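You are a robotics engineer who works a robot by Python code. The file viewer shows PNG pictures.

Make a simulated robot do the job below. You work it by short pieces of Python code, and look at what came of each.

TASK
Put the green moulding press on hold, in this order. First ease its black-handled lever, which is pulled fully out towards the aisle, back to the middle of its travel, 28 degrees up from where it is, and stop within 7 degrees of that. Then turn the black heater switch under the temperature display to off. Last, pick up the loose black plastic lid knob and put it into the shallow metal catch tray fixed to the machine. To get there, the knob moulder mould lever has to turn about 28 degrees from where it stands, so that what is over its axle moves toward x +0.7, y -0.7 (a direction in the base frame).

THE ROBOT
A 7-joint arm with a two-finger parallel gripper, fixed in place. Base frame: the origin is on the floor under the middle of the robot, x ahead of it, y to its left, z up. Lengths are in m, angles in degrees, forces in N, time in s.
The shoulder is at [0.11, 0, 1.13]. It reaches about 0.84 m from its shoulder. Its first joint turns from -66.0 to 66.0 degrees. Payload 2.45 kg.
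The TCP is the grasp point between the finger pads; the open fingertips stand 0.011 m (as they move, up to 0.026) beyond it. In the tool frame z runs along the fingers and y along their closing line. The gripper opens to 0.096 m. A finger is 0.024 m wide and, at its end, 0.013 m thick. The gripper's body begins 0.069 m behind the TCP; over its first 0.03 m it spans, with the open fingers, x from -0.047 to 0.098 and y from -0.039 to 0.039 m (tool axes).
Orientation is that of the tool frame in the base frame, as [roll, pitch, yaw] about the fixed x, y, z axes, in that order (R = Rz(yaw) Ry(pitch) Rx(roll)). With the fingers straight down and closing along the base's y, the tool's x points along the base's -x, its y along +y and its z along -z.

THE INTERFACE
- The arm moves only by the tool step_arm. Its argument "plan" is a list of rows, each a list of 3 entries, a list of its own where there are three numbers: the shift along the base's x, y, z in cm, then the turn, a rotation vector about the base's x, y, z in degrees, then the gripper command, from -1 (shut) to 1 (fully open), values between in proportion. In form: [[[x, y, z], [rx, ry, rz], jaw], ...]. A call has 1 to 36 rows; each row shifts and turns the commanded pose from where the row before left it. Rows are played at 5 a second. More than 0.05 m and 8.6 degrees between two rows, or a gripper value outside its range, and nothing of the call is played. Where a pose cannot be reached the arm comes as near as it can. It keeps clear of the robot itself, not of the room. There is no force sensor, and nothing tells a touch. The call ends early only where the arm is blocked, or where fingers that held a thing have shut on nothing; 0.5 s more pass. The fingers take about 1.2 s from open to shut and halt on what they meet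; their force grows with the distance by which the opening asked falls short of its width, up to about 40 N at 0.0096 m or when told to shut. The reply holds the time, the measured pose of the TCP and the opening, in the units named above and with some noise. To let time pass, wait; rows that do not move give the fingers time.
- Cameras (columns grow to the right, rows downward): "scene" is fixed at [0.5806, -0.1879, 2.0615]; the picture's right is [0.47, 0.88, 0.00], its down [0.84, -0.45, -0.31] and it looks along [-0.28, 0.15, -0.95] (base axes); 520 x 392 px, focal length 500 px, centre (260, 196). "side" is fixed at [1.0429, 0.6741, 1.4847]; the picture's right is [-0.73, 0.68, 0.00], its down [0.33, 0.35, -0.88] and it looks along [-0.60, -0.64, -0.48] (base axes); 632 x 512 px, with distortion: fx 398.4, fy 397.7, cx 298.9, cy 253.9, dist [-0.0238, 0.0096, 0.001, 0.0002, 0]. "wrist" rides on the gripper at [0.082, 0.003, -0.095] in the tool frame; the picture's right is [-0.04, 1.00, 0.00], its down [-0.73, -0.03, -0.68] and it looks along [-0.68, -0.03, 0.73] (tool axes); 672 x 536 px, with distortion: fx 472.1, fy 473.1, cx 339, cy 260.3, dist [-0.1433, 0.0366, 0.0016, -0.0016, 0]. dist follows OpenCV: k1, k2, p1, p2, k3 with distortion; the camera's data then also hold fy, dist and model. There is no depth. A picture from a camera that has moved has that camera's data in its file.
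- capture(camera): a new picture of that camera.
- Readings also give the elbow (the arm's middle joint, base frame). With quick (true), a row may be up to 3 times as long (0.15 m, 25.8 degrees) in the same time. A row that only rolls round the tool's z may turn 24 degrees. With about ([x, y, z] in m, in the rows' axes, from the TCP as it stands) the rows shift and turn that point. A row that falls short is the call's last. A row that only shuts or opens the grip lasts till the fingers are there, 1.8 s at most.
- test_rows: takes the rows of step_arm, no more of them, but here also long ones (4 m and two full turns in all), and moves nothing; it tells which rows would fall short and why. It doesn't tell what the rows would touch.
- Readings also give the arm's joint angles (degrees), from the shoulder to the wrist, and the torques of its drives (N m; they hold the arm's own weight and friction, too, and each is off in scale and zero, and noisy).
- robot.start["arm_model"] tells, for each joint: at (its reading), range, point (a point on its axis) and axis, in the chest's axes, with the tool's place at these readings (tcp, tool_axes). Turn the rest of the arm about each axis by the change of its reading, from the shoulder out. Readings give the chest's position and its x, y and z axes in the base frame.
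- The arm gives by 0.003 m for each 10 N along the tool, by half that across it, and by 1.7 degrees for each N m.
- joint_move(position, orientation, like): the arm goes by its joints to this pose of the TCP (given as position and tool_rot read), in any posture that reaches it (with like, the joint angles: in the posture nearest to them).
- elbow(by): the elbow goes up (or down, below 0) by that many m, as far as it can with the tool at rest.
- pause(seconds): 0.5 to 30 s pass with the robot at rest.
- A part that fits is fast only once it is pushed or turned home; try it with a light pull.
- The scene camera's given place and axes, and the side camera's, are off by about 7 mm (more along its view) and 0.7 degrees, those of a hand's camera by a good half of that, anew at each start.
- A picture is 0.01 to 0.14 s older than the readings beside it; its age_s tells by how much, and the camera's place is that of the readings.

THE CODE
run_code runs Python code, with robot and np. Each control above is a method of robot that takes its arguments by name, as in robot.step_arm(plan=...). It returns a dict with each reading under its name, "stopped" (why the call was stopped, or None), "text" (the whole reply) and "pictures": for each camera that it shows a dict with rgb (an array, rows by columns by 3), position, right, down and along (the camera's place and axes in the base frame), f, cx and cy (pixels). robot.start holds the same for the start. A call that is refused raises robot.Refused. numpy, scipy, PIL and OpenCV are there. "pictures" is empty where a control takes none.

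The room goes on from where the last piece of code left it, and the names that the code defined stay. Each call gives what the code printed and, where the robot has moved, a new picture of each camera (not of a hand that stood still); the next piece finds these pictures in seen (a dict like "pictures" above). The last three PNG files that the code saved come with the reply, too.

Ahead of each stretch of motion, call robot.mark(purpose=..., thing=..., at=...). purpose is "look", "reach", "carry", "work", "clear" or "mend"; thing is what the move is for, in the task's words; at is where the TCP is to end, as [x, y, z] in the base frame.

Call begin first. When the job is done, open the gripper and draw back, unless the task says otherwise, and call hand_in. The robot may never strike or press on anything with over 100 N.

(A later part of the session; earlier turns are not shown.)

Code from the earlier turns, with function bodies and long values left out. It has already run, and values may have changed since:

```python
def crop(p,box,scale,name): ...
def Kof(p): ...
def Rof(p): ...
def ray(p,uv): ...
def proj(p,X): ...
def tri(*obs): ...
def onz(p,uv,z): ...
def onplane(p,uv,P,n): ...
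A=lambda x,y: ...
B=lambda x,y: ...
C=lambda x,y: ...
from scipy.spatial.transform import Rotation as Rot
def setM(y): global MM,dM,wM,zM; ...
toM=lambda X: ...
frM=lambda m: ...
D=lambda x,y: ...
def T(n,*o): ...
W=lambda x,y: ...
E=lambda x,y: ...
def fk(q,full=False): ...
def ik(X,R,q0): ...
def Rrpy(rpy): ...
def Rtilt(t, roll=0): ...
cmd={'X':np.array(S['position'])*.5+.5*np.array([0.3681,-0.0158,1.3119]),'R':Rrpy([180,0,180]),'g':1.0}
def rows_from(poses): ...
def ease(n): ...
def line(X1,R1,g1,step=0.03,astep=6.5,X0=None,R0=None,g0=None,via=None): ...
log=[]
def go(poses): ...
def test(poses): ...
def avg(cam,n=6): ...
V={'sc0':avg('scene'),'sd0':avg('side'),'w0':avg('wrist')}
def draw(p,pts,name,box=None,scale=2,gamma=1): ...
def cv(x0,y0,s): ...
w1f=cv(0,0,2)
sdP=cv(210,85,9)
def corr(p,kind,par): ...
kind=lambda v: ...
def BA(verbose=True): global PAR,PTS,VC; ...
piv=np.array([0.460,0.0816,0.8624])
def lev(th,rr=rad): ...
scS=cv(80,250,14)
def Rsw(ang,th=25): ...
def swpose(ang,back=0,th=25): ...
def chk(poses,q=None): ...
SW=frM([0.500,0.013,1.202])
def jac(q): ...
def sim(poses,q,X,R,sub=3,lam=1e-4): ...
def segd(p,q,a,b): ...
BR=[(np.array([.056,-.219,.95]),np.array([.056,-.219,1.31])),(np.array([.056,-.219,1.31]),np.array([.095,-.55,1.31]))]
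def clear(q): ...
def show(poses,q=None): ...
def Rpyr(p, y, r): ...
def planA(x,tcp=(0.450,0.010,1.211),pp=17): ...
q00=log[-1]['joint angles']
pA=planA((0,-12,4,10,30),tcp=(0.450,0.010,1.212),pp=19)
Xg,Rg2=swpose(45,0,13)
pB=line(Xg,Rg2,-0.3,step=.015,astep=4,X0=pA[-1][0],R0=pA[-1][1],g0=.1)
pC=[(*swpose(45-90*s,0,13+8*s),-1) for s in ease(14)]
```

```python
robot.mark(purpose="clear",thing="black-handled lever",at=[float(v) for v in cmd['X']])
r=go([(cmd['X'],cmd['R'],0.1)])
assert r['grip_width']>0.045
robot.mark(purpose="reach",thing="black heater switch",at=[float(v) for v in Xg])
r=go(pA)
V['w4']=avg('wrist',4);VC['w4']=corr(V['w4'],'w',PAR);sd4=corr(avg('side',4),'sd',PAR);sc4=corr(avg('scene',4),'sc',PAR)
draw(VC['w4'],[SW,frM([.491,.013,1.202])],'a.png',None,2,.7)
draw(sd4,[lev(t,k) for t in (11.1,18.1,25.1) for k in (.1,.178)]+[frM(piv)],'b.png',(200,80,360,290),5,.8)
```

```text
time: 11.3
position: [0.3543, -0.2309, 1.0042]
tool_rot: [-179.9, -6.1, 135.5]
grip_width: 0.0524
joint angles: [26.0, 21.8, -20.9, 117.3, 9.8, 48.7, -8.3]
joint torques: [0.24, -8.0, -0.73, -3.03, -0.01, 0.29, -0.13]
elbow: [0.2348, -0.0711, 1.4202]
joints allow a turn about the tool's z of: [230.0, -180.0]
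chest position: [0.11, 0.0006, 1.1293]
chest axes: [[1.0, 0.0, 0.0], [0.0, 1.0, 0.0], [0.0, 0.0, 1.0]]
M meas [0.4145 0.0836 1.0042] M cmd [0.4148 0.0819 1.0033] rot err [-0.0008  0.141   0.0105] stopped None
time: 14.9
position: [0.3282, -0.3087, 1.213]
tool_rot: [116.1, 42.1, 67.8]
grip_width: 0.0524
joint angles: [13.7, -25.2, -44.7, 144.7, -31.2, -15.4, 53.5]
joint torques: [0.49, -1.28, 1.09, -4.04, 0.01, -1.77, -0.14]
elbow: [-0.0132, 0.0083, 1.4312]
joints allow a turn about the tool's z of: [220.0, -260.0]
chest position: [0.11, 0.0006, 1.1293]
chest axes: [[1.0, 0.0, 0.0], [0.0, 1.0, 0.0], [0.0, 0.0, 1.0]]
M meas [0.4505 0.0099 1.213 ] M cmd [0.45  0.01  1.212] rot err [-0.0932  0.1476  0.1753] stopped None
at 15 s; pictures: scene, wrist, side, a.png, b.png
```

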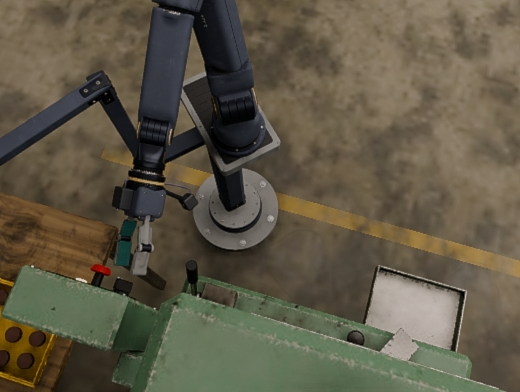

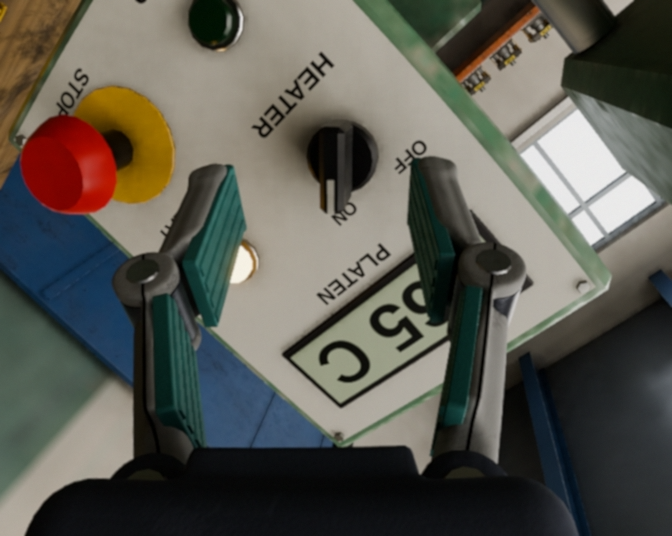

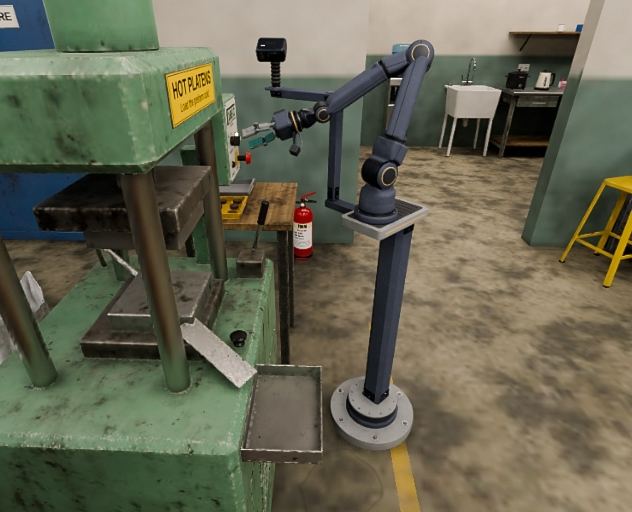

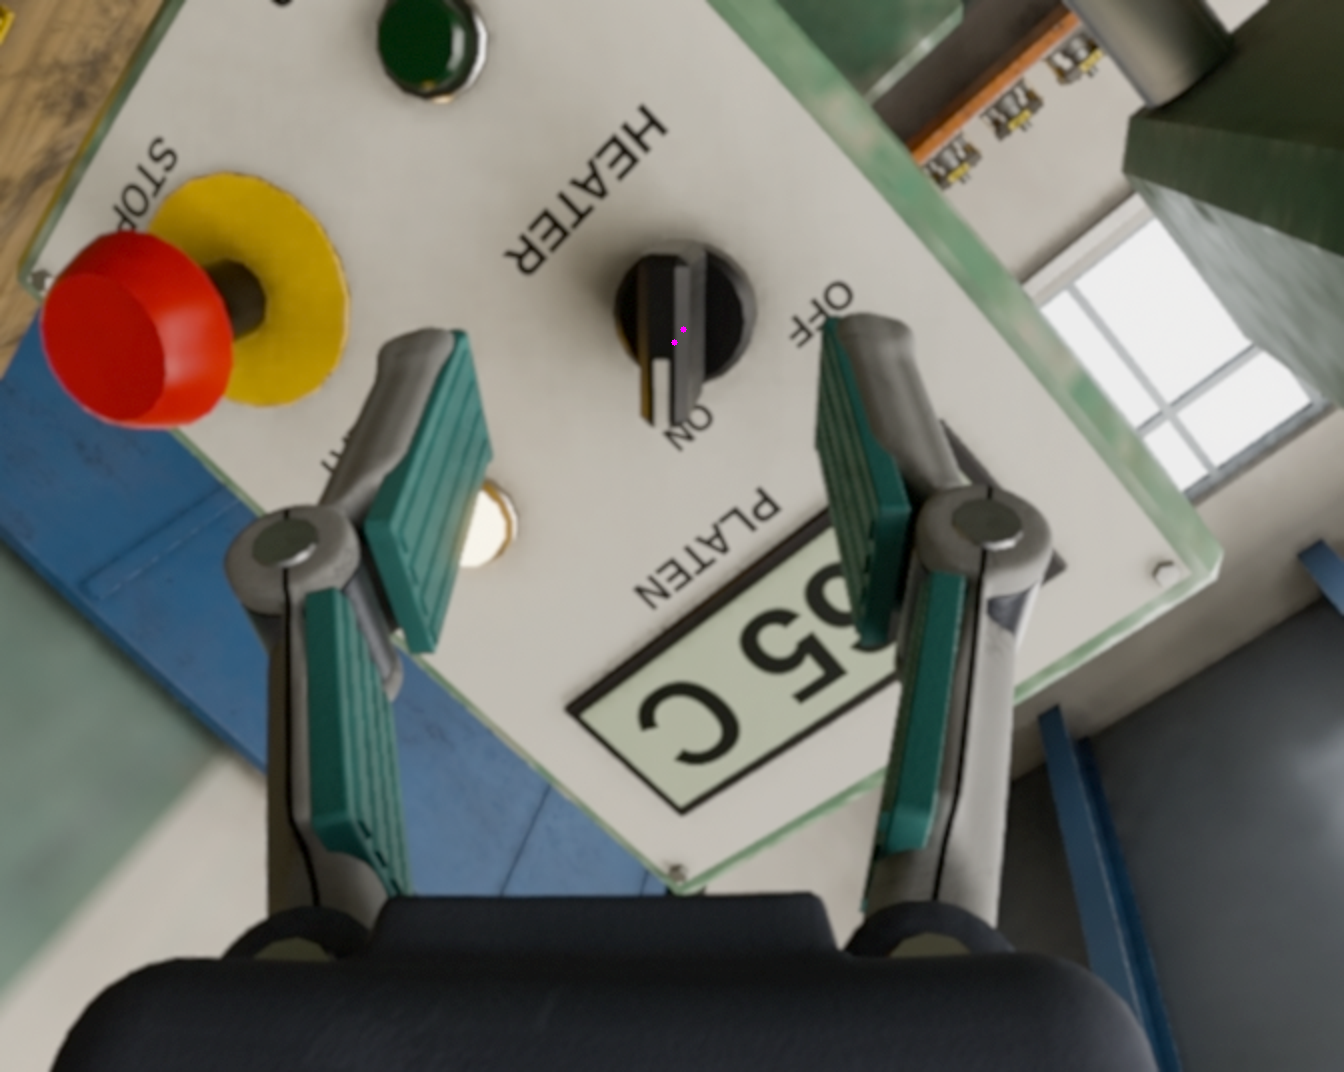

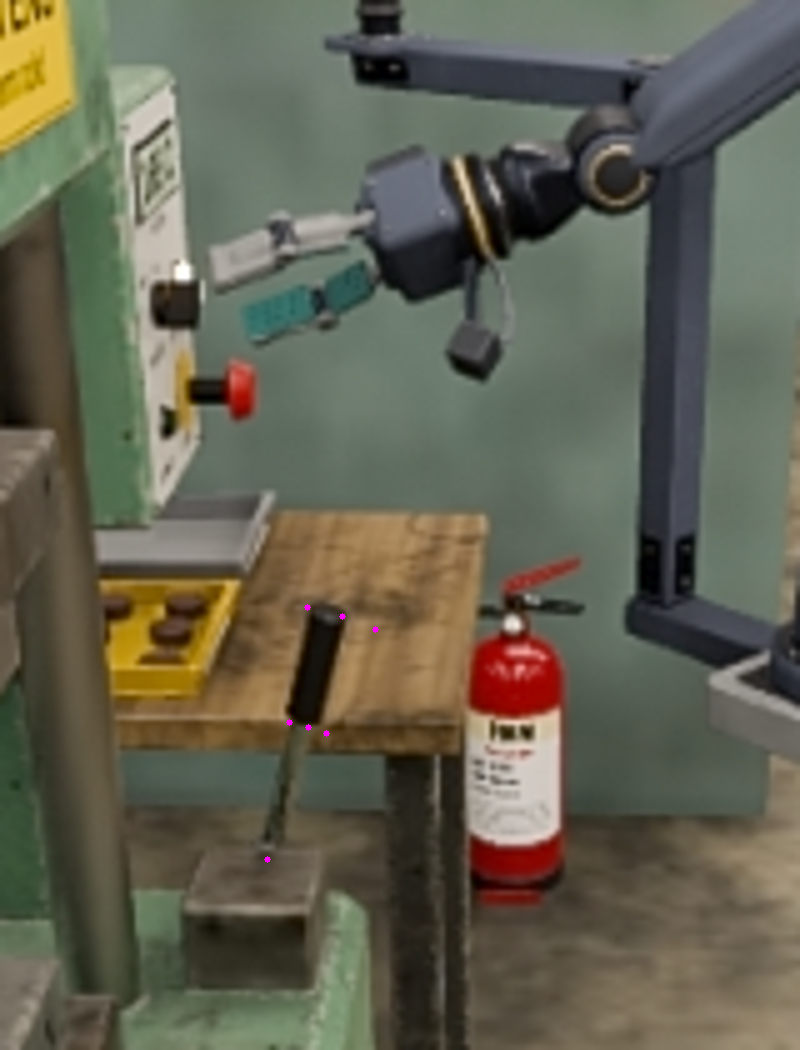

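```python
w4=VC['w4']
T('ON',(w4,w1f(688,427)),(VC['sd0'],sdP(190,437)))
T('OFF',(w4,w1f(821,313)),(VC['sd0'],sdP(165,460)))
T('HEATER',(w4,w1f(586,194)),(VC['sd0'],sdP(193,597)))
T('PLATEN',(w4,w1f(706,549)),(VC['sd0'],sdP(195,355)))
T('disp',(w4,w1f(682,814)),(VC['sd0'],sdP(218,172)))
T('white',(w4,w1f(661,392)),(VC['sd0'],sdP(274,480)),(VC['sc0'],scS(560,392)))
T('estop',(w4,w1f(103,346)),(VC['sd0'],sdP(368,655)),(VC['sc0'],scS(305,225)))
T('screw',(w4,w1f(40,280)),(VC['w1'],w1f(121,851)))
for n,uv,a in [('ON',(688,427),.518),('OFF',(821,313),.518),('HEATER',(586,194),.518),('disk',(683,318),.510),('disk0',(690,309),.518),('bar0',(657,262),.491),('bar1',(661,425),.491),('wh0',(661,360),.490),('d0',(565,710),.518),('d1',(682,814),.518),('d2',(826,510),.518)]:
    print(n,toM(onplane(w4,w1f(*uv),frM([a,0,0]),dM)))
T('lever tip',(sc4,(191.5,265)),(sd4,cv(200,80,5)(329,612)))
draw(w4,[],'a.png',(280,100,440,240),7,.6)
```

```text
ON [ 0.3649 -0.3693  1.2196] M [ 0.5191 -0.0077  1.2196] [array([0.9, 1.9]), array([-0.1,  0.3])]
OFF [ 0.3918 -0.3438  1.2202] M [0.5204 0.0294 1.2202] [array([1. , 2.1]), array([-0. ,  0.3])]
HEATER [ 0.3779 -0.3551  1.171 ] M [0.5184 0.0117 1.171 ] [array([0.9, 1.4]), array([0. , 0.2])]
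PLATEN [ 0.3525 -0.3814  1.2431] M [ 0.5187 -0.0249  1.2431] [array([0.8, 1.9]), array([-0.1,  0.3])]
disp [ 0.3102 -0.4216  1.2943] M [ 0.5167 -0.0833  1.2943] [array([-0.1, -0.3]), array([ 0., -0.])]
white [ 0.3524 -0.3402  1.2079] M [0.4898 0.0044 1.2079] [array([0.6, 4.1]), array([-0.1,  0.4]), array([0.3, 0.1])]
estop [ 0.294  -0.3749  1.13  ] M [ 0.4725 -0.0613  1.13  ] [array([2.7, 5.1]), array([-0.2,  0.6]), array([ 0.3, -0.2])]
screw [ 0.2973 -0.4165  1.0933] M [ 0.504  -0.0887  1.0933] [array([0.1, 0.8]), array([ 0.6, -0.3])]
ON [ 0.518  -0.0069  1.2186]
OFF [0.518  0.0301 1.2189]
HEATER [0.518  0.0119 1.1704]
disk [0.51   0.0113 1.2008]
disk0 [0.518  0.0111 1.2009]
bar0 [0.491  0.0207 1.19  ]
bar1 [0.491  0.0003 1.2112]
wh0 [0.49   0.0094 1.2026]
d0 [ 0.518  -0.085   1.2523]
d1 [ 0.518  -0.0844  1.2952]
d2 [0.518  0.0028 1.2517]
lever tip [ 0.3524 -0.2301  1.035 ] M [0.4126 0.0829 1.035 ] [array([ 0. , -0.1]), array([-0.1,  0. ])]
at 15 s; pictures: a.png
```

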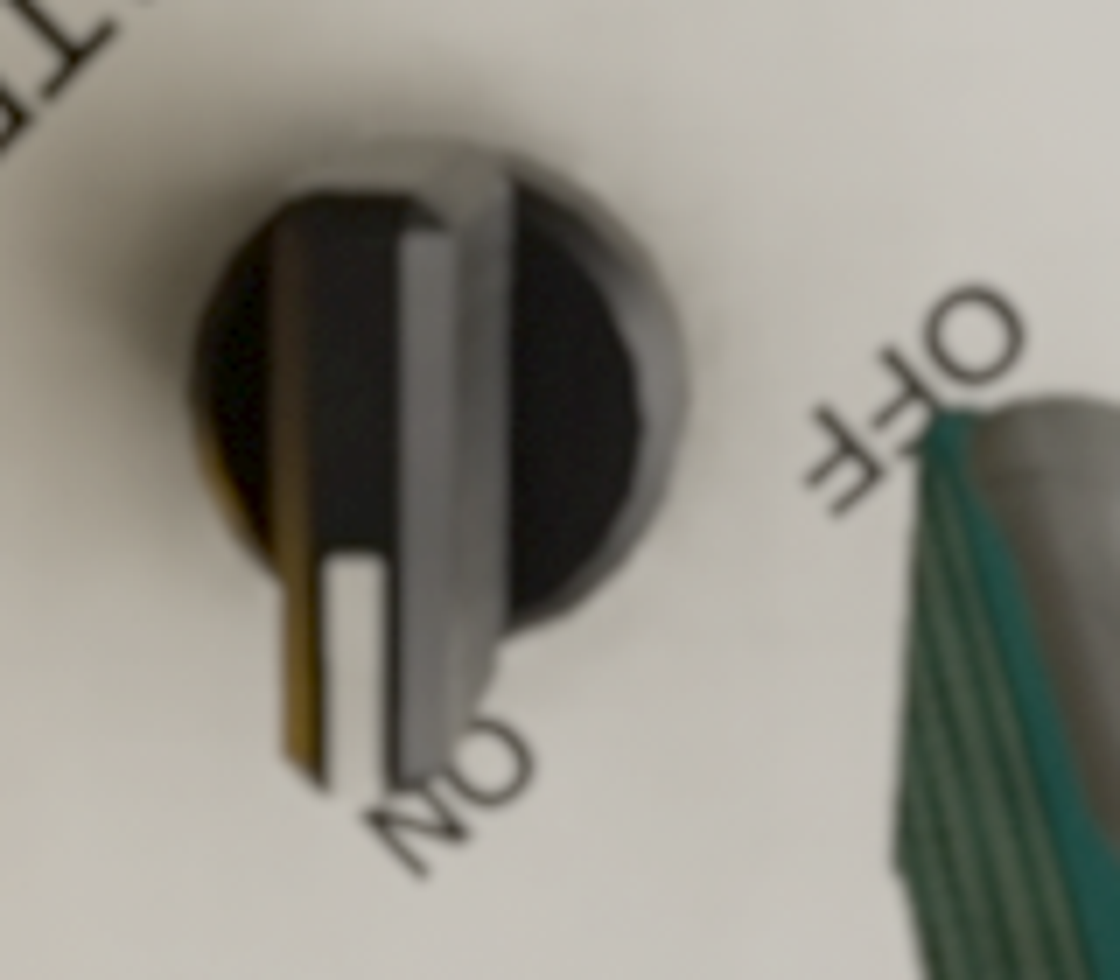

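```python
SW=frM([0.4988,0.0113,1.2001])
def swpose(ang,back=0,th=25):
    R=Rsw(ang,th);return SW-R[:,2]*(0.0213+back),R
Xg,Rg2=swpose(45,0,14)
pB=line(Xg,Rg2,-0.3,step=.013,astep=3.5)
pC=[(*swpose(45-90*s,0,14+7*s),-1) for s in ease(14)]
show(pB);test(pB+pC)
robot.mark(purpose="reach",thing="black heater switch",at=[float(v) for v in Xg])
r=go(pB+[(Xg,Rg2,-1)])
w5=corr(avg('wrist',3),'w',PAR);sd5=corr(avg('side',4),'sd',PAR);sc5=corr(avg('scene',4),'sc',PAR)
draw(w5,[SW],'a.png',(180,90,480,390),3.3,.7)
draw(sd5,[],'b.png',(210,90,350,190),8,.8)
draw(sc5,[],'c.png',(70,200,190,320),8,.7)
```

```text
[0.454 0.01  1.211] w [ 0.248 -0.007  1.277] e [-0.01 -0.    1.43] [ 11. -25. -48. 145. -32. -18.  54.] err 0.0000 clr 0.108
[0.461 0.009 1.209] w [ 0.253 -0.014  1.267] e [ 0.   -0.01  1.43] [  6. -23. -54. 145. -36. -23.  55.] err 0.0000 clr 0.102
[0.468 0.009 1.207] w [ 0.259 -0.02   1.257] e [ 0.02 -0.01  1.43] [  1. -21. -61. 145. -39. -29.  57.] err 0.0000 clr 0.096
[0.475 0.008 1.205] w [ 0.265 -0.026  1.246] e [ 0.04 -0.01  1.44] [ -5. -19. -69. 144. -43. -35.  59.] err 0.0000 clr 0.092
[0.478 0.008 1.204] w [ 0.268 -0.029  1.241] e [ 0.05 -0.01  1.44] [ -8. -17. -74. 144. -44. -38.  60.] err 0.0000 clr 0.090
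every row is in reach
time: 17.6
position: [0.348, -0.3296, 1.2063]
tool_rot: [103.3, 43.5, 65.2]
grip_width: 0.0094
joint angles: [-7.5, -16.6, -73.6, 144.0, -45.3, -38.8, 60.8]
joint torques: [1.7, 0.5, -0.4, -3.15, 0.51, -0.35, -0.09]
elbow: [0.0282, -0.0356, 1.4419]
joints allow a turn about the tool's z of: [50.0, -240.0]
chest position: [0.11, 0.0007, 1.1293]
chest axes: [[1.0, 0.0, 0.0], [0.0, 1.0, -0.0001], [0.0, 0.0001, 1.0]]
M meas [0.4792 0.0088 1.2063] M cmd [0.4781 0.0077 1.2037] rot err [-0.2529 -0.1226  0.4832] stopped None
at 18 s; pictures: scene, wrist, side, a.png, b.png, c.png
```

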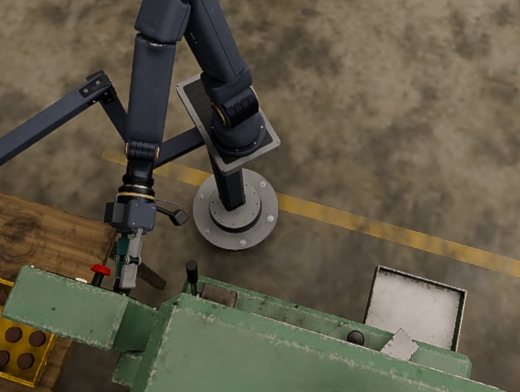

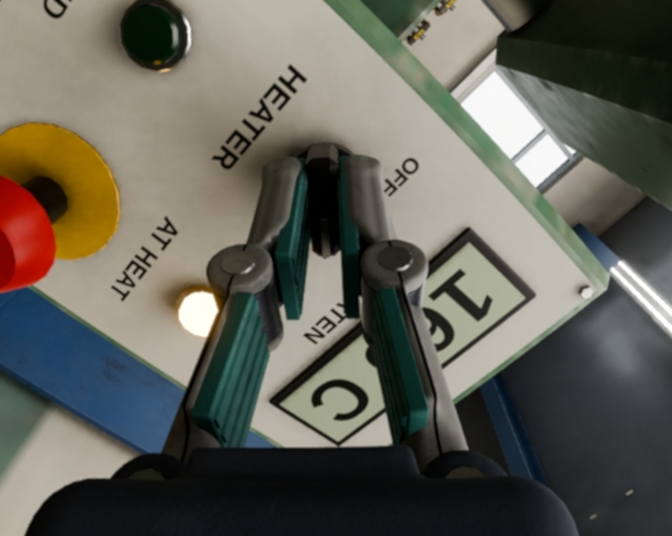

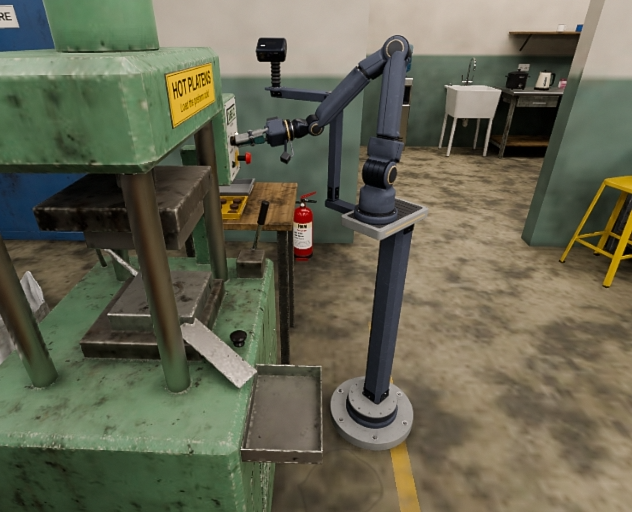

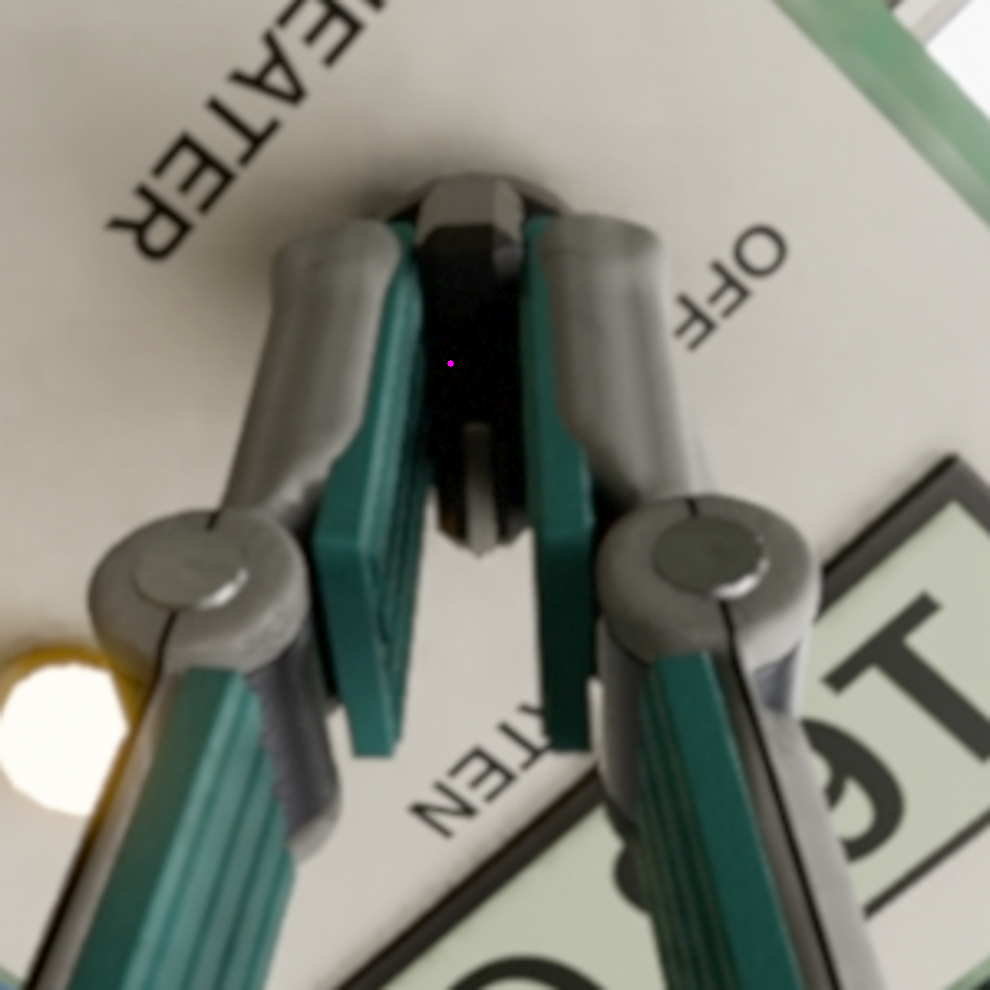

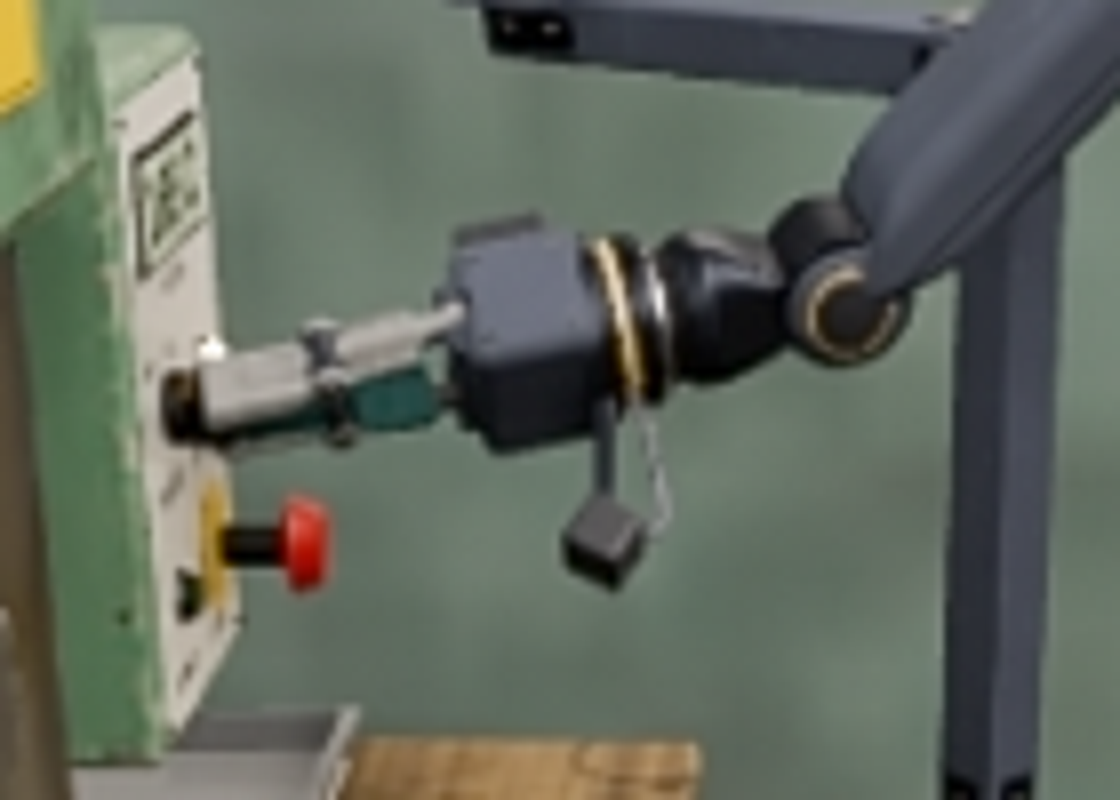

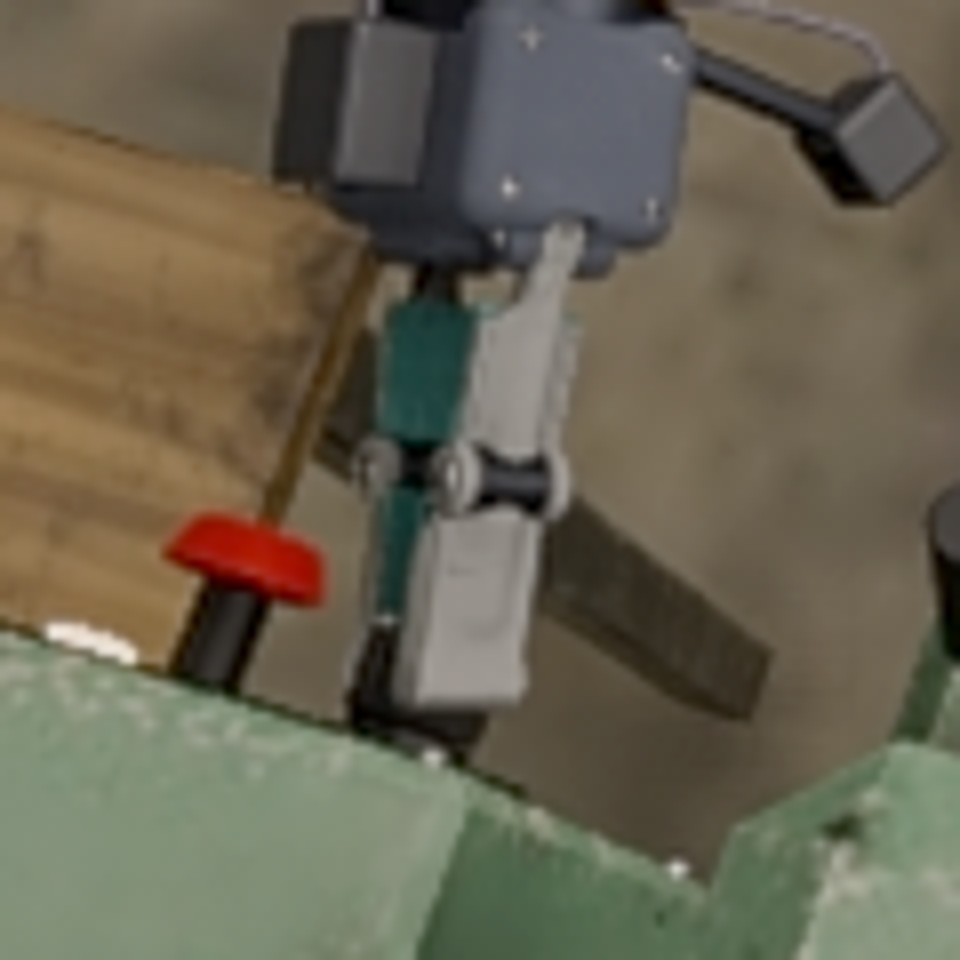

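```python
sh=frM([0,0.0007,0.0012])
pC=[]
for s in ease(14):
    X,R=swpose(45-90*s,0,14+7*s);pC.append((X+sh*min(1,4*s),R,-1))
test(pC)
robot.mark(purpose="work",thing="black heater switch",at=[float(v) for v in pC[-1][0]])
r=go(pC)
w6=corr(avg('wrist',3),'w',PAR);sd6=corr(avg('side',4),'sd',PAR)
draw(w6,[SW+sh],'a.png',(180,90,480,390),3.3,.7)
draw(sd6,[],'b.png',(210,90,350,190),8,.8)
```

```text
every row is in reach
time: 20.8
position: [0.3537, -0.3246, 1.2074]
tool_rot: [-109.1, 41.5, -162.6]
grip_width: 0.0094
joint angles: [52.7, -10.5, 5.9, 145.6, 22.9, -32.5, -62.2]
joint torques: [-0.64, -3.57, 0.66, -3.41, -0.49, -0.79, -0.09]
elbow: [0.0934, 0.0275, 1.4528]
joints allow a turn about the tool's z of: [280.0, -110.0]
chest position: [0.1099, 0.0006, 1.1293]
chest axes: [[1.0, 0.0, 0.0001], [0.0, 1.0, 0.0], [-0.0001, 0.0, 1.0]]
M meas [0.4798 0.0164 1.2074] M cmd [0.4789 0.0174 1.2067] rot err [-0.3854 -0.3175 -0.0114] stopped None
at 21 s; pictures: scene, wrist, side, a.png, b.png
```

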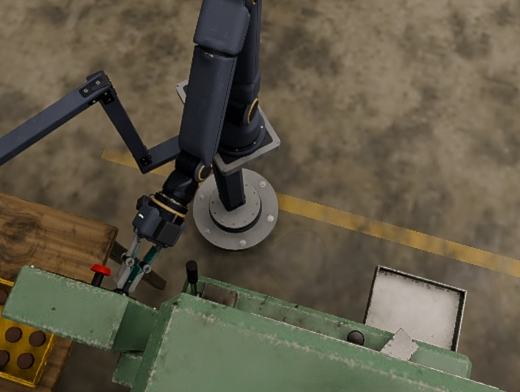

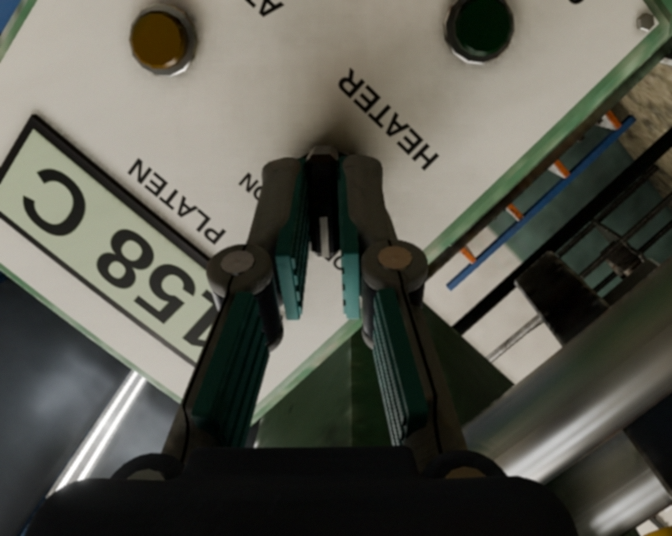

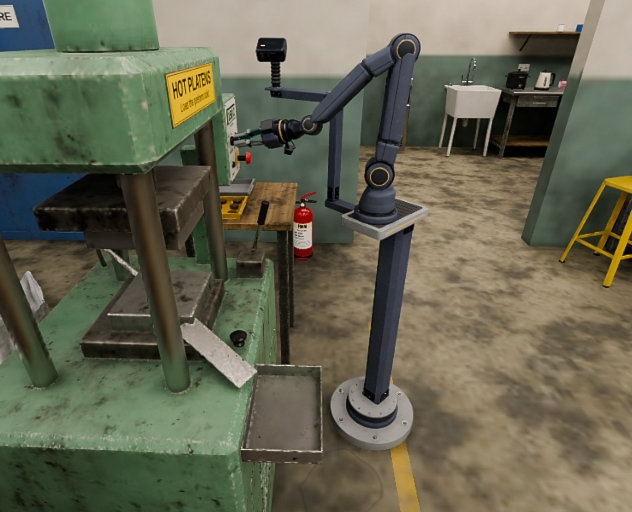

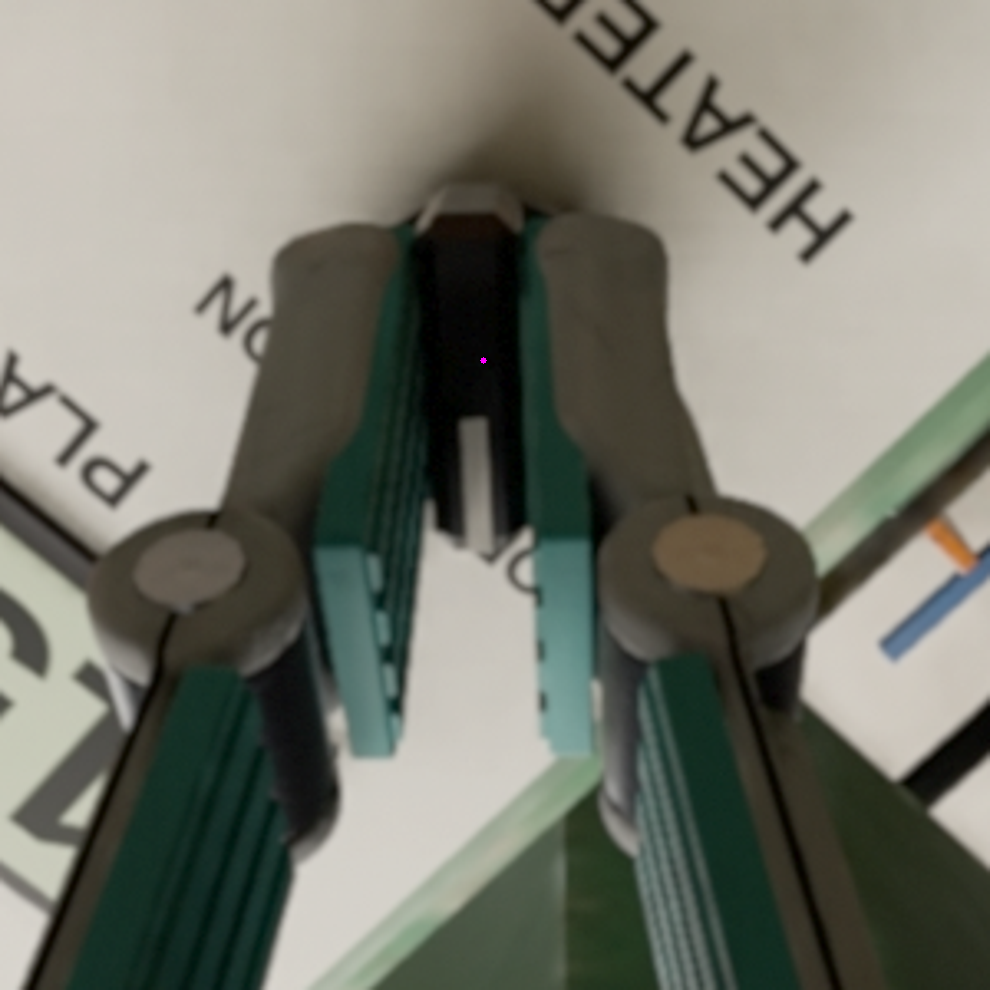

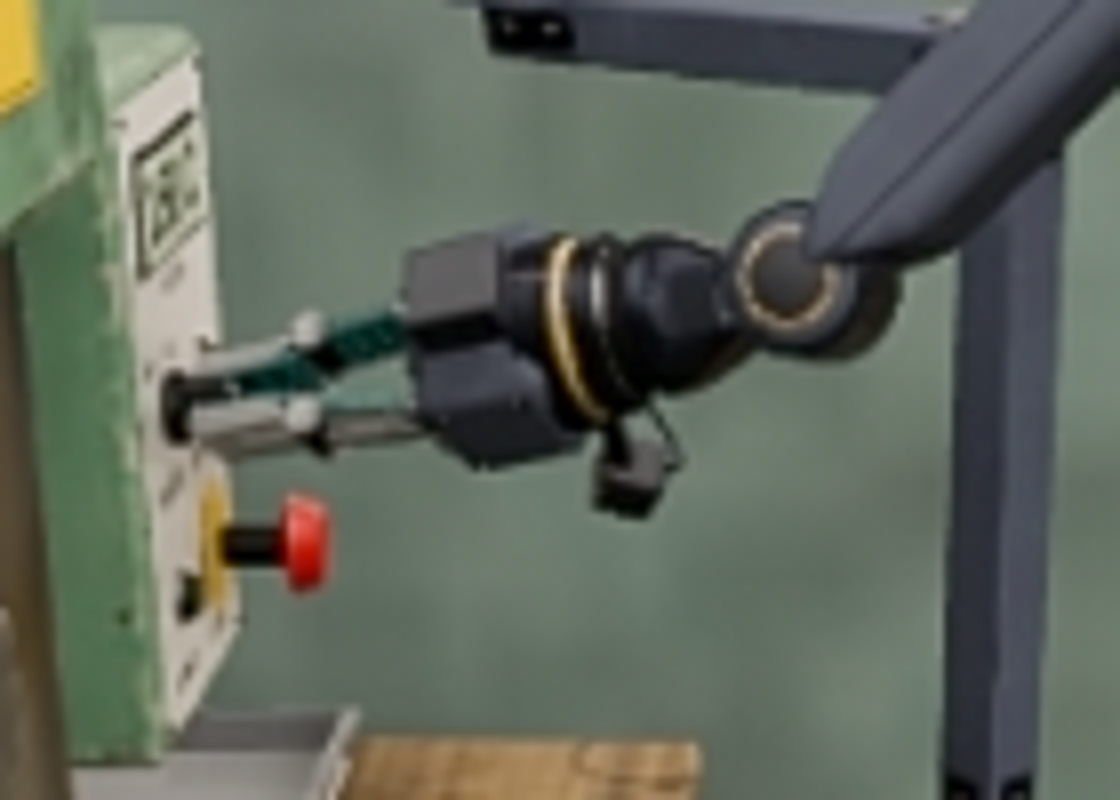

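```python
KN=PTS['knob'].copy()
print('stem bottom',toM(onz(VC['sd0'],C(394,268),0.822)))
for n,uv,P,nn in [('tray floor far',C(640,428),frM([0,0.501,0]),wM),('tray bottom near',C(610,860),frM([0,0.725,0]),wM)]:
    print(n,toM(onplane(VC['sd0'],uv,P,nn)))
Rk=Rrpy([180,0,184])
preK=np.r_[KN[:2],0.925]-dM*0.005
Xs,Rs=cmd['X'],cmd['R']
def planD(dy=0,n_=6.0):
    base=line(preK,Rk,0.4,step=0.04,astep=n_,g0=-0.2,via=[frM([0.405,0.05,1.235]),frM([0.42,0.42,1.17])])
    e=ease(len(base));out=[]
    rv=Rot.from_matrix(Rk@Rs.T).as_rotvec()
    for (X,R,g),s in zip(base,e):
        u=1-(1-s)**1.35
        out.append((X,Rot.from_rotvec(zM*np.radians(dy)*np.sin(np.pi*u)).as_matrix()@Rot.from_rotvec(rv*u).as_matrix()@Rs,-0.2 if s<.3 else 0.4))
    return out
pD=planD();show(pD);test(pD);print(max(np.linalg.norm(k[1]) for k in rows_from(pD)))
draw(VC['sd0'],[KN,np.r_[KN[:2],.822]],'a.png',(215,315,265,365),18,.6)
```

```text
stem bottom [0.4466 0.4727 0.822 ]
tray floor far [0.3264 0.501  0.7474]
tray bottom near [0.3257 0.725  0.7432]
[0.469 0.025 1.21 ] w [0.268 0.078 1.273] e [0.03 0.09 1.45] [ 54. -14.   8. 145.  28. -26. -67.] err 0.0000 clr 0.198
[0.454 0.046 1.213] w [0.259 0.096 1.292] e [0.   0.11 1.44] [ 60. -20.  17. 144.  44. -17. -79.] err 0.0000 clr 0.216
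[0.442 0.083 1.211] w [0.219 0.171 1.311] e [-0.06  0.14  1.41] [ 64. -32.  36. 143.  65.   4. -95.] err 0.1284 clr 0.226
[0.434 0.122 1.204] w [0.206 0.203 1.326] e [-0.08  0.15  1.4 ] [ 64. -36.  42. 140.  22.  14. -46.] err 0.1548 clr 0.226
[0.429 0.16  1.195] w [0.236 0.223 1.336] e [-0.04  0.14  1.43] [ 64. -27.  46. 133. -13.  22.  -8.] err 0.0964 clr 0.226
[0.426 0.197 1.184] w [0.278 0.228 1.34 ] e [0.02 0.12 1.44] [ 64. -16.  48. 127. -30.  33.  11.] err 0.0071 clr 0.226
[0.424 0.234 1.17 ] w [0.294 0.259 1.341] e [0.06 0.11 1.45] [ 64.  -8.  55. 122. -33.  40.  17.] err 0.0007 clr 0.226
[0.424 0.27  1.153] w [0.31  0.29  1.336] e [0.12 0.09 1.45] [ 62.   4.  62. 116. -40.  49.  25.] err 0.0000 clr 0.222
[0.424 0.305 1.135] w [0.327 0.321 1.328] e [0.18 0.09 1.44] [ 54.  15.  62. 110. -45.  57.  31.] err 0.0000 clr 0.207
[0.425 0.338 1.113] w [0.345 0.35  1.314] e [0.22 0.1  1.42] [ 46.  24.  60. 104. -48.  61.  33.] err 0.0000 clr 0.208
[0.427 0.369 1.089] w [0.363 0.378 1.296] e [0.26 0.12 1.39] [ 40.  32.  58.  99. -49.  64.  34.] err 0.0000 clr 0.214
[0.429 0.397 1.062] w [0.382 0.404 1.273] e [0.29 0.14 1.37] [ 35.  40.  57.  93. -49.  66.  34.] err 0.0000 clr 0.218
[0.431 0.423 1.032] w [0.399 0.427 1.246] e [0.31 0.16 1.34] [ 31.  47.  55.  87. -49.  67.  32.] err 0.0000 clr 0.221
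[0.434 0.444 0.999] w [0.416 0.446 1.214] e [0.33 0.18 1.31] [ 28.  53.  54.  81. -50.  67.  31.] err 0.0000 clr 0.223
[0.438 0.46  0.963] w [0.43  0.461 1.179] e [0.34 0.19 1.28] [ 25.  60.  52.  76. -50.  67.  29.] err 0.0000 clr 0.224
[0.44  0.468 0.938] w [0.438 0.468 1.154] e [0.35 0.2  1.26] [ 24.  64.  52.  73. -51.  66.  27.] err 0.0000 clr 0.225
[0.441 0.471 0.925] w [0.441 0.471 1.142] e [0.35 0.21 1.25] [ 23.  65.  51.  72. -51.  66.  27.] err 0.0000 clr 0.225
every row is in reach
6.668746709882419
at 21 s; pictures: scene, wrist, side, a.png
```

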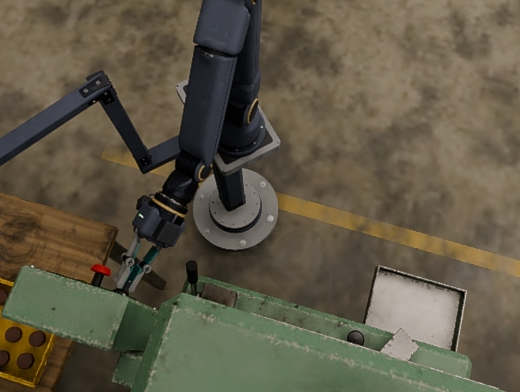

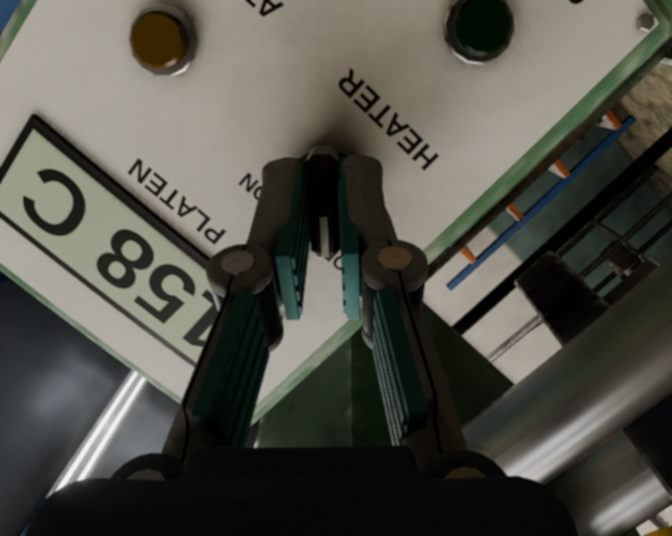

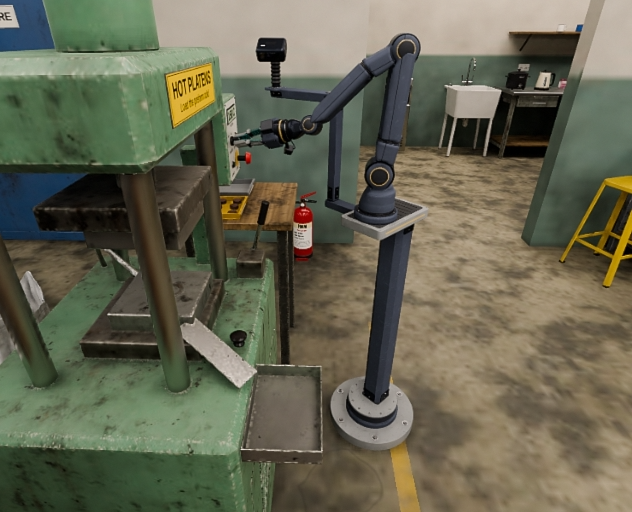

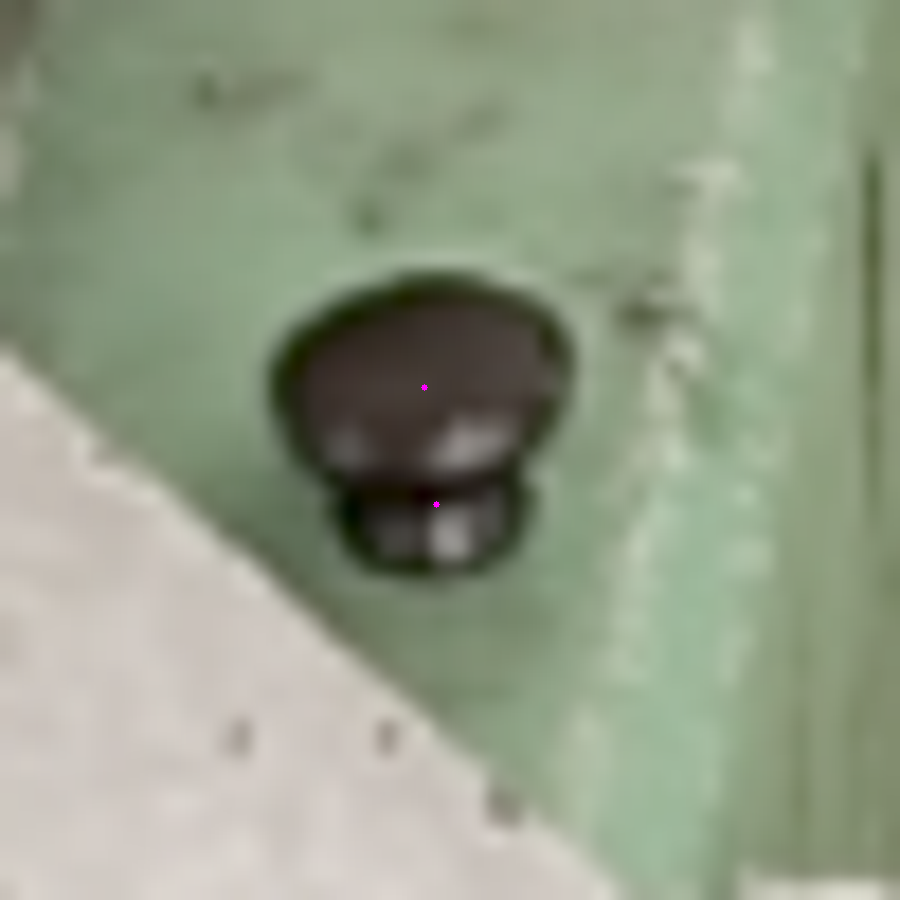

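```python
zs=MM@Rs[:,2];p_0=np.degrees(np.arcsin(-zs[2]));y_0=np.degrees(np.arctan2(zs[1],zs[0]))
r_0=np.degrees(Rot.from_matrix(Rpyr(p_0,y_0,0).T@Rs).as_rotvec())[2];print(p_0,y_0,r_0)
Rk=Rpyr(90,48.5,0)
from scipy.interpolate import CubicSpline, PchipInterpolator
def planD(y1,y2,n=20):
    kn=np.array([[*toM(Xs),p_0,y_0,r_0],[0.452,0.026,1.203,p_0+10,y_0+y1,r_0+2],[0.432,0.10,1.18,42,y2,-32],[0.418,0.30,1.10,70,35,-12],[0.432,0.44,0.99,86,47,-2],[*toM(preK),90,48.5,0]])
    f=PchipInterpolator([0,.11,.32,.64,.88,1],kn)
    return [(frM(f(s)[:3]),Rpyr(*f(s)[3:]),-0.2 if s<.3 else 0.4) for s in ease(n)]
for y1,y2 in [(2,0),(3,5),(4,10),(5,15)]:
    pD=planD(y1,y2);o=sim(pD,log[-1]['joint angles'],cmd['X'],cmd['R']);Q=np.array([k[0] for k in o]);rw=rows_from(pD)
    print(y1,y2,Q[-1].round(),abs(np.diff(Q,axis=0)).sum(0).round(),abs(np.diff(Q,axis=0)).max().round(),max(k[1] for k in o),max(np.linalg.norm(k[1]) for k in rw),max(np.linalg.norm(k[0]) for k in rw))
pD=planD(3,5);show(pD);test(pD)
```

```text
14.679059340497949 -15.18606623720252 -46.9673686394074
2 0 [ 15.  59.  34.  72. -34.  59.  19.] [59. 91. 57. 74. 82. 87. 99.] 15.0 0.03445123016438032 6.803637476254457 4.458775237738846
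3 5 [ 15.  59.  34.  72. -34.  59.  18.] [60. 89. 57. 74. 71. 87. 91.] 17.0 0.0012711611553114326 6.27810700412158 4.458775237738846
4 10 [  9.  56.  21.  72. -21.  56.  12.] [54. 86. 54. 74. 50. 84. 79.] 12.0 3.4940788347223204e-07 6.894655894370243 4.458775237738846
5 15 [ 2. 55.  8. 72. -8. 54.  4.] [59. 86. 62. 74. 37. 82. 73.] 12.0 5.639747496421618e-07 7.891888577567233 4.458775237738846
[0.473 0.018 1.206] w [0.273 0.071 1.268] e [0.04 0.09 1.45] [ 53. -12.   6. 145.  25. -28. -64.] err 0.0000 clr 0.193
[0.463 0.02  1.205] w [0.266 0.07  1.279] e [0.02 0.09 1.45] [ 54. -16.   6. 145.  26. -21. -66.] err 0.0000 clr 0.192
[0.452 0.026 1.203] w [0.26  0.067 1.294] e [0.   0.1  1.44] [ 56. -19.   7. 144.  28. -12. -68.] err 0.0000 clr 0.191
[0.445 0.038 1.199] w [0.258 0.067 1.306] e [-0.01  0.1   1.44] [ 57. -20.   7. 143.  29.  -3. -68.] err 0.0000 clr 0.191
[0.439 0.057 1.193] w [0.26  0.07  1.314] e [-0.01  0.1   1.44] [ 57. -21.   8. 141.  30.   4. -67.] err 0.0000 clr 0.195
[0.435 0.081 1.186] w [0.265 0.078 1.321] e [-0.01  0.1   1.44] [ 57. -21.  10. 139.  31.  11. -66.] err 0.0000 clr 0.203
[0.431 0.106 1.178] w [0.274 0.089 1.326] e [-0.    0.1   1.44] [ 59. -20.  14. 137.  30.  17. -62.] err 0.0000 clr 0.214
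[0.428 0.136 1.168] w [0.286 0.107 1.329] e [0.01 0.11 1.44] [ 61. -18.  19. 135.  28.  22. -57.] err 0.0000 clr 0.226
[0.424 0.17  1.156] w [0.3   0.131 1.329] e [0.03 0.11 1.45] [ 62. -15.  27. 132.  25.  26. -50.] err 0.0000 clr 0.226
[0.422 0.207 1.142] w [0.316 0.163 1.326] e [0.05 0.1  1.45] [ 64. -10.  35. 128.  19.  29. -40.] err 0.0013 clr 0.226
[0.419 0.245 1.126] w [0.333 0.199 1.32 ] e [0.09 0.09 1.45] [ 64.  -3.  43. 124.   8.  32. -26.] err 0.0001 clr 0.226
[0.418 0.282 1.109] w [0.349 0.237 1.31 ] e [0.13 0.08 1.45] [ 60.   6.  48. 119.  -7.  35.  -9.] err 0.0000 clr 0.215
[0.418 0.317 1.091] w [0.365 0.277 1.297] e [0.18 0.09 1.44] [ 50.  15.  47. 113. -18.  39.   3.] err 0.0000 clr 0.207
[0.421 0.353 1.068] w [0.381 0.32  1.278] e [0.22 0.11 1.42] [ 41.  24.  44. 107. -24.  44.  11.] err 0.0000 clr 0.213
[0.424 0.389 1.042] w [0.398 0.364 1.255] e [0.26 0.14 1.39] [ 32.  32.  41.  99. -28.  49.  15.] err 0.0000 clr 0.220
[0.429 0.42  1.014] w [0.412 0.403 1.229] e [0.29 0.17 1.36] [ 26.  40.  38.  90. -31.  53.  17.] err 0.0000 clr 0.224
[0.433 0.443 0.986] w [0.423 0.433 1.202] e [0.3  0.19 1.33] [ 21.  47.  36.  83. -32.  56.  18.] err 0.0000 clr 0.226
[0.437 0.459 0.956] w [0.433 0.455 1.173] e [0.31 0.21 1.3 ] [ 18.  53.  35.  77. -33.  58.  19.] err 0.0000 clr 0.226
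[0.439 0.468 0.935] w [0.438 0.466 1.152] e [0.32 0.23 1.28] [ 16.  57.  34.  73. -33.  59.  18.] err 0.0000 clr 0.226
[0.441 0.471 0.925] w [0.441 0.471 1.142] e [0.32 0.23 1.28] [ 15.  59.  34.  72. -34.  59.  18.] err 0.0000 clr 0.226
every row is in reach
at 21 s; pictures: scene, wrist, side
```

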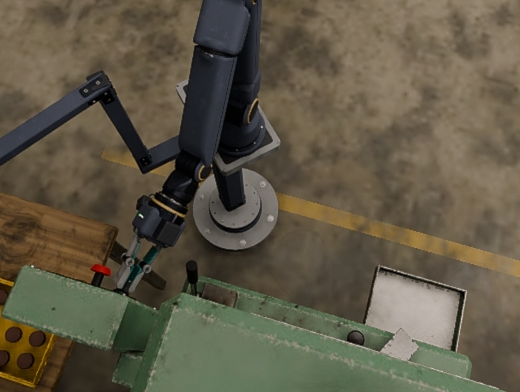

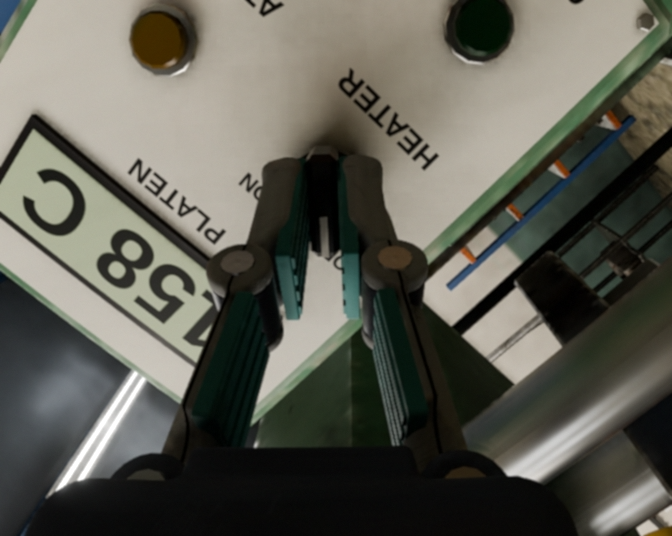

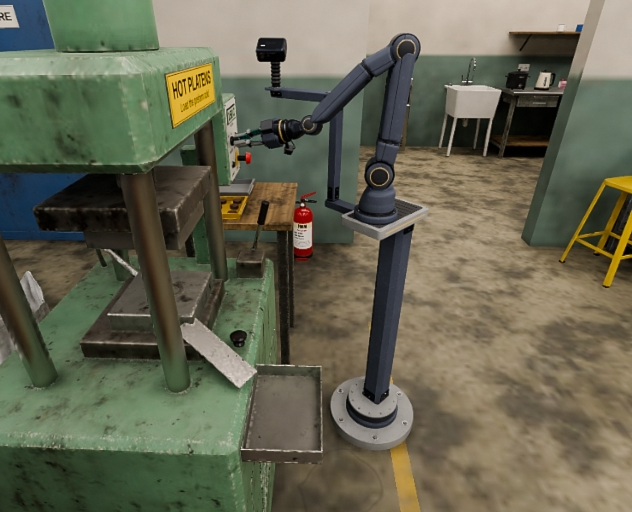

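```python
pD=planD(4,11);test(pD)
robot.mark(purpose="clear",thing="black heater switch",at=[float(v) for v in cmd['X']])
r=go([(cmd['X'],cmd['R'],-0.2)])
assert r['grip_width']>0.033
w7=corr(avg('wrist',1),'w',PAR)
robot.mark(purpose="reach",thing="black plastic lid knob",at=[float(KN[0]),float(KN[1]),0.851])
r=go(pD)
V['w8']=avg('wrist',3);w8=VC['w8']=corr(V['w8'],'w',PAR);sd8=corr(avg('side',4),'sd',PAR);sc8=corr(avg('scene',4),'sc',PAR)
draw(w7,[],'a.png',(180,90,480,390),3,.7)
draw(w8,[KN,np.r_[KN[:2],.822]],'b.png',None,2,.7)
draw(sc8,[],'c.png',(80,250,220,310),8,.6)
```

```text
every row is in reach
time: 21.7
position: [0.3543, -0.3229, 1.2065]
tool_rot: [-109.7, 41.2, -162.8]
grip_width: 0.0379
joint angles: [52.8, -10.6, 6.2, 145.4, 23.7, -31.9, -63.1]
joint torques: [0.09, -4.36, -0.15, -4.25, -0.14, -1.8, -0.16]
elbow: [0.0934, 0.0275, 1.4528]
joints allow a turn about the tool's z of: [280.0, -110.0]
chest position: [0.11, 0.0006, 1.1293]
chest axes: [[1.0, 0.0, 0.0], [0.0, 1.0, 0.0], [0.0, 0.0, 1.0]]
M meas [0.479  0.018  1.2065] M cmd [0.4789 0.0174 1.2067] rot err [-0.0441  0.1022  0.1854] stopped None
time: 26.2
position: [0.6453, 0.0268, 0.9263]
tool_rot: [-180.0, -0.1, -176.1]
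grip_width: 0.067
joint angles: [7.2, 55.8, 18.2, 71.6, -18.3, 55.5, 9.9]
joint torques: [0.26, -13.22, 1.72, -3.54, 0.06, 0.13, -0.15]
elbow: [0.3892, -0.029, 1.2891]
joints allow a turn about the tool's z of: [200.0, -200.0]
chest position: [0.11, 0.0006, 1.1293]
chest axes: [[1.0, 0.0, 0.0], [0.0, 1.0, 0.0], [0.0, 0.0, 1.0]]
M meas [0.4415 0.4714 0.9263] M cmd [0.4408 0.4706 0.925 ] rot err [-0.0069  0.0998 -0.1   ] stopped None
at 26 s; pictures: scene, wrist, side, a.png, b.png, c.png
```

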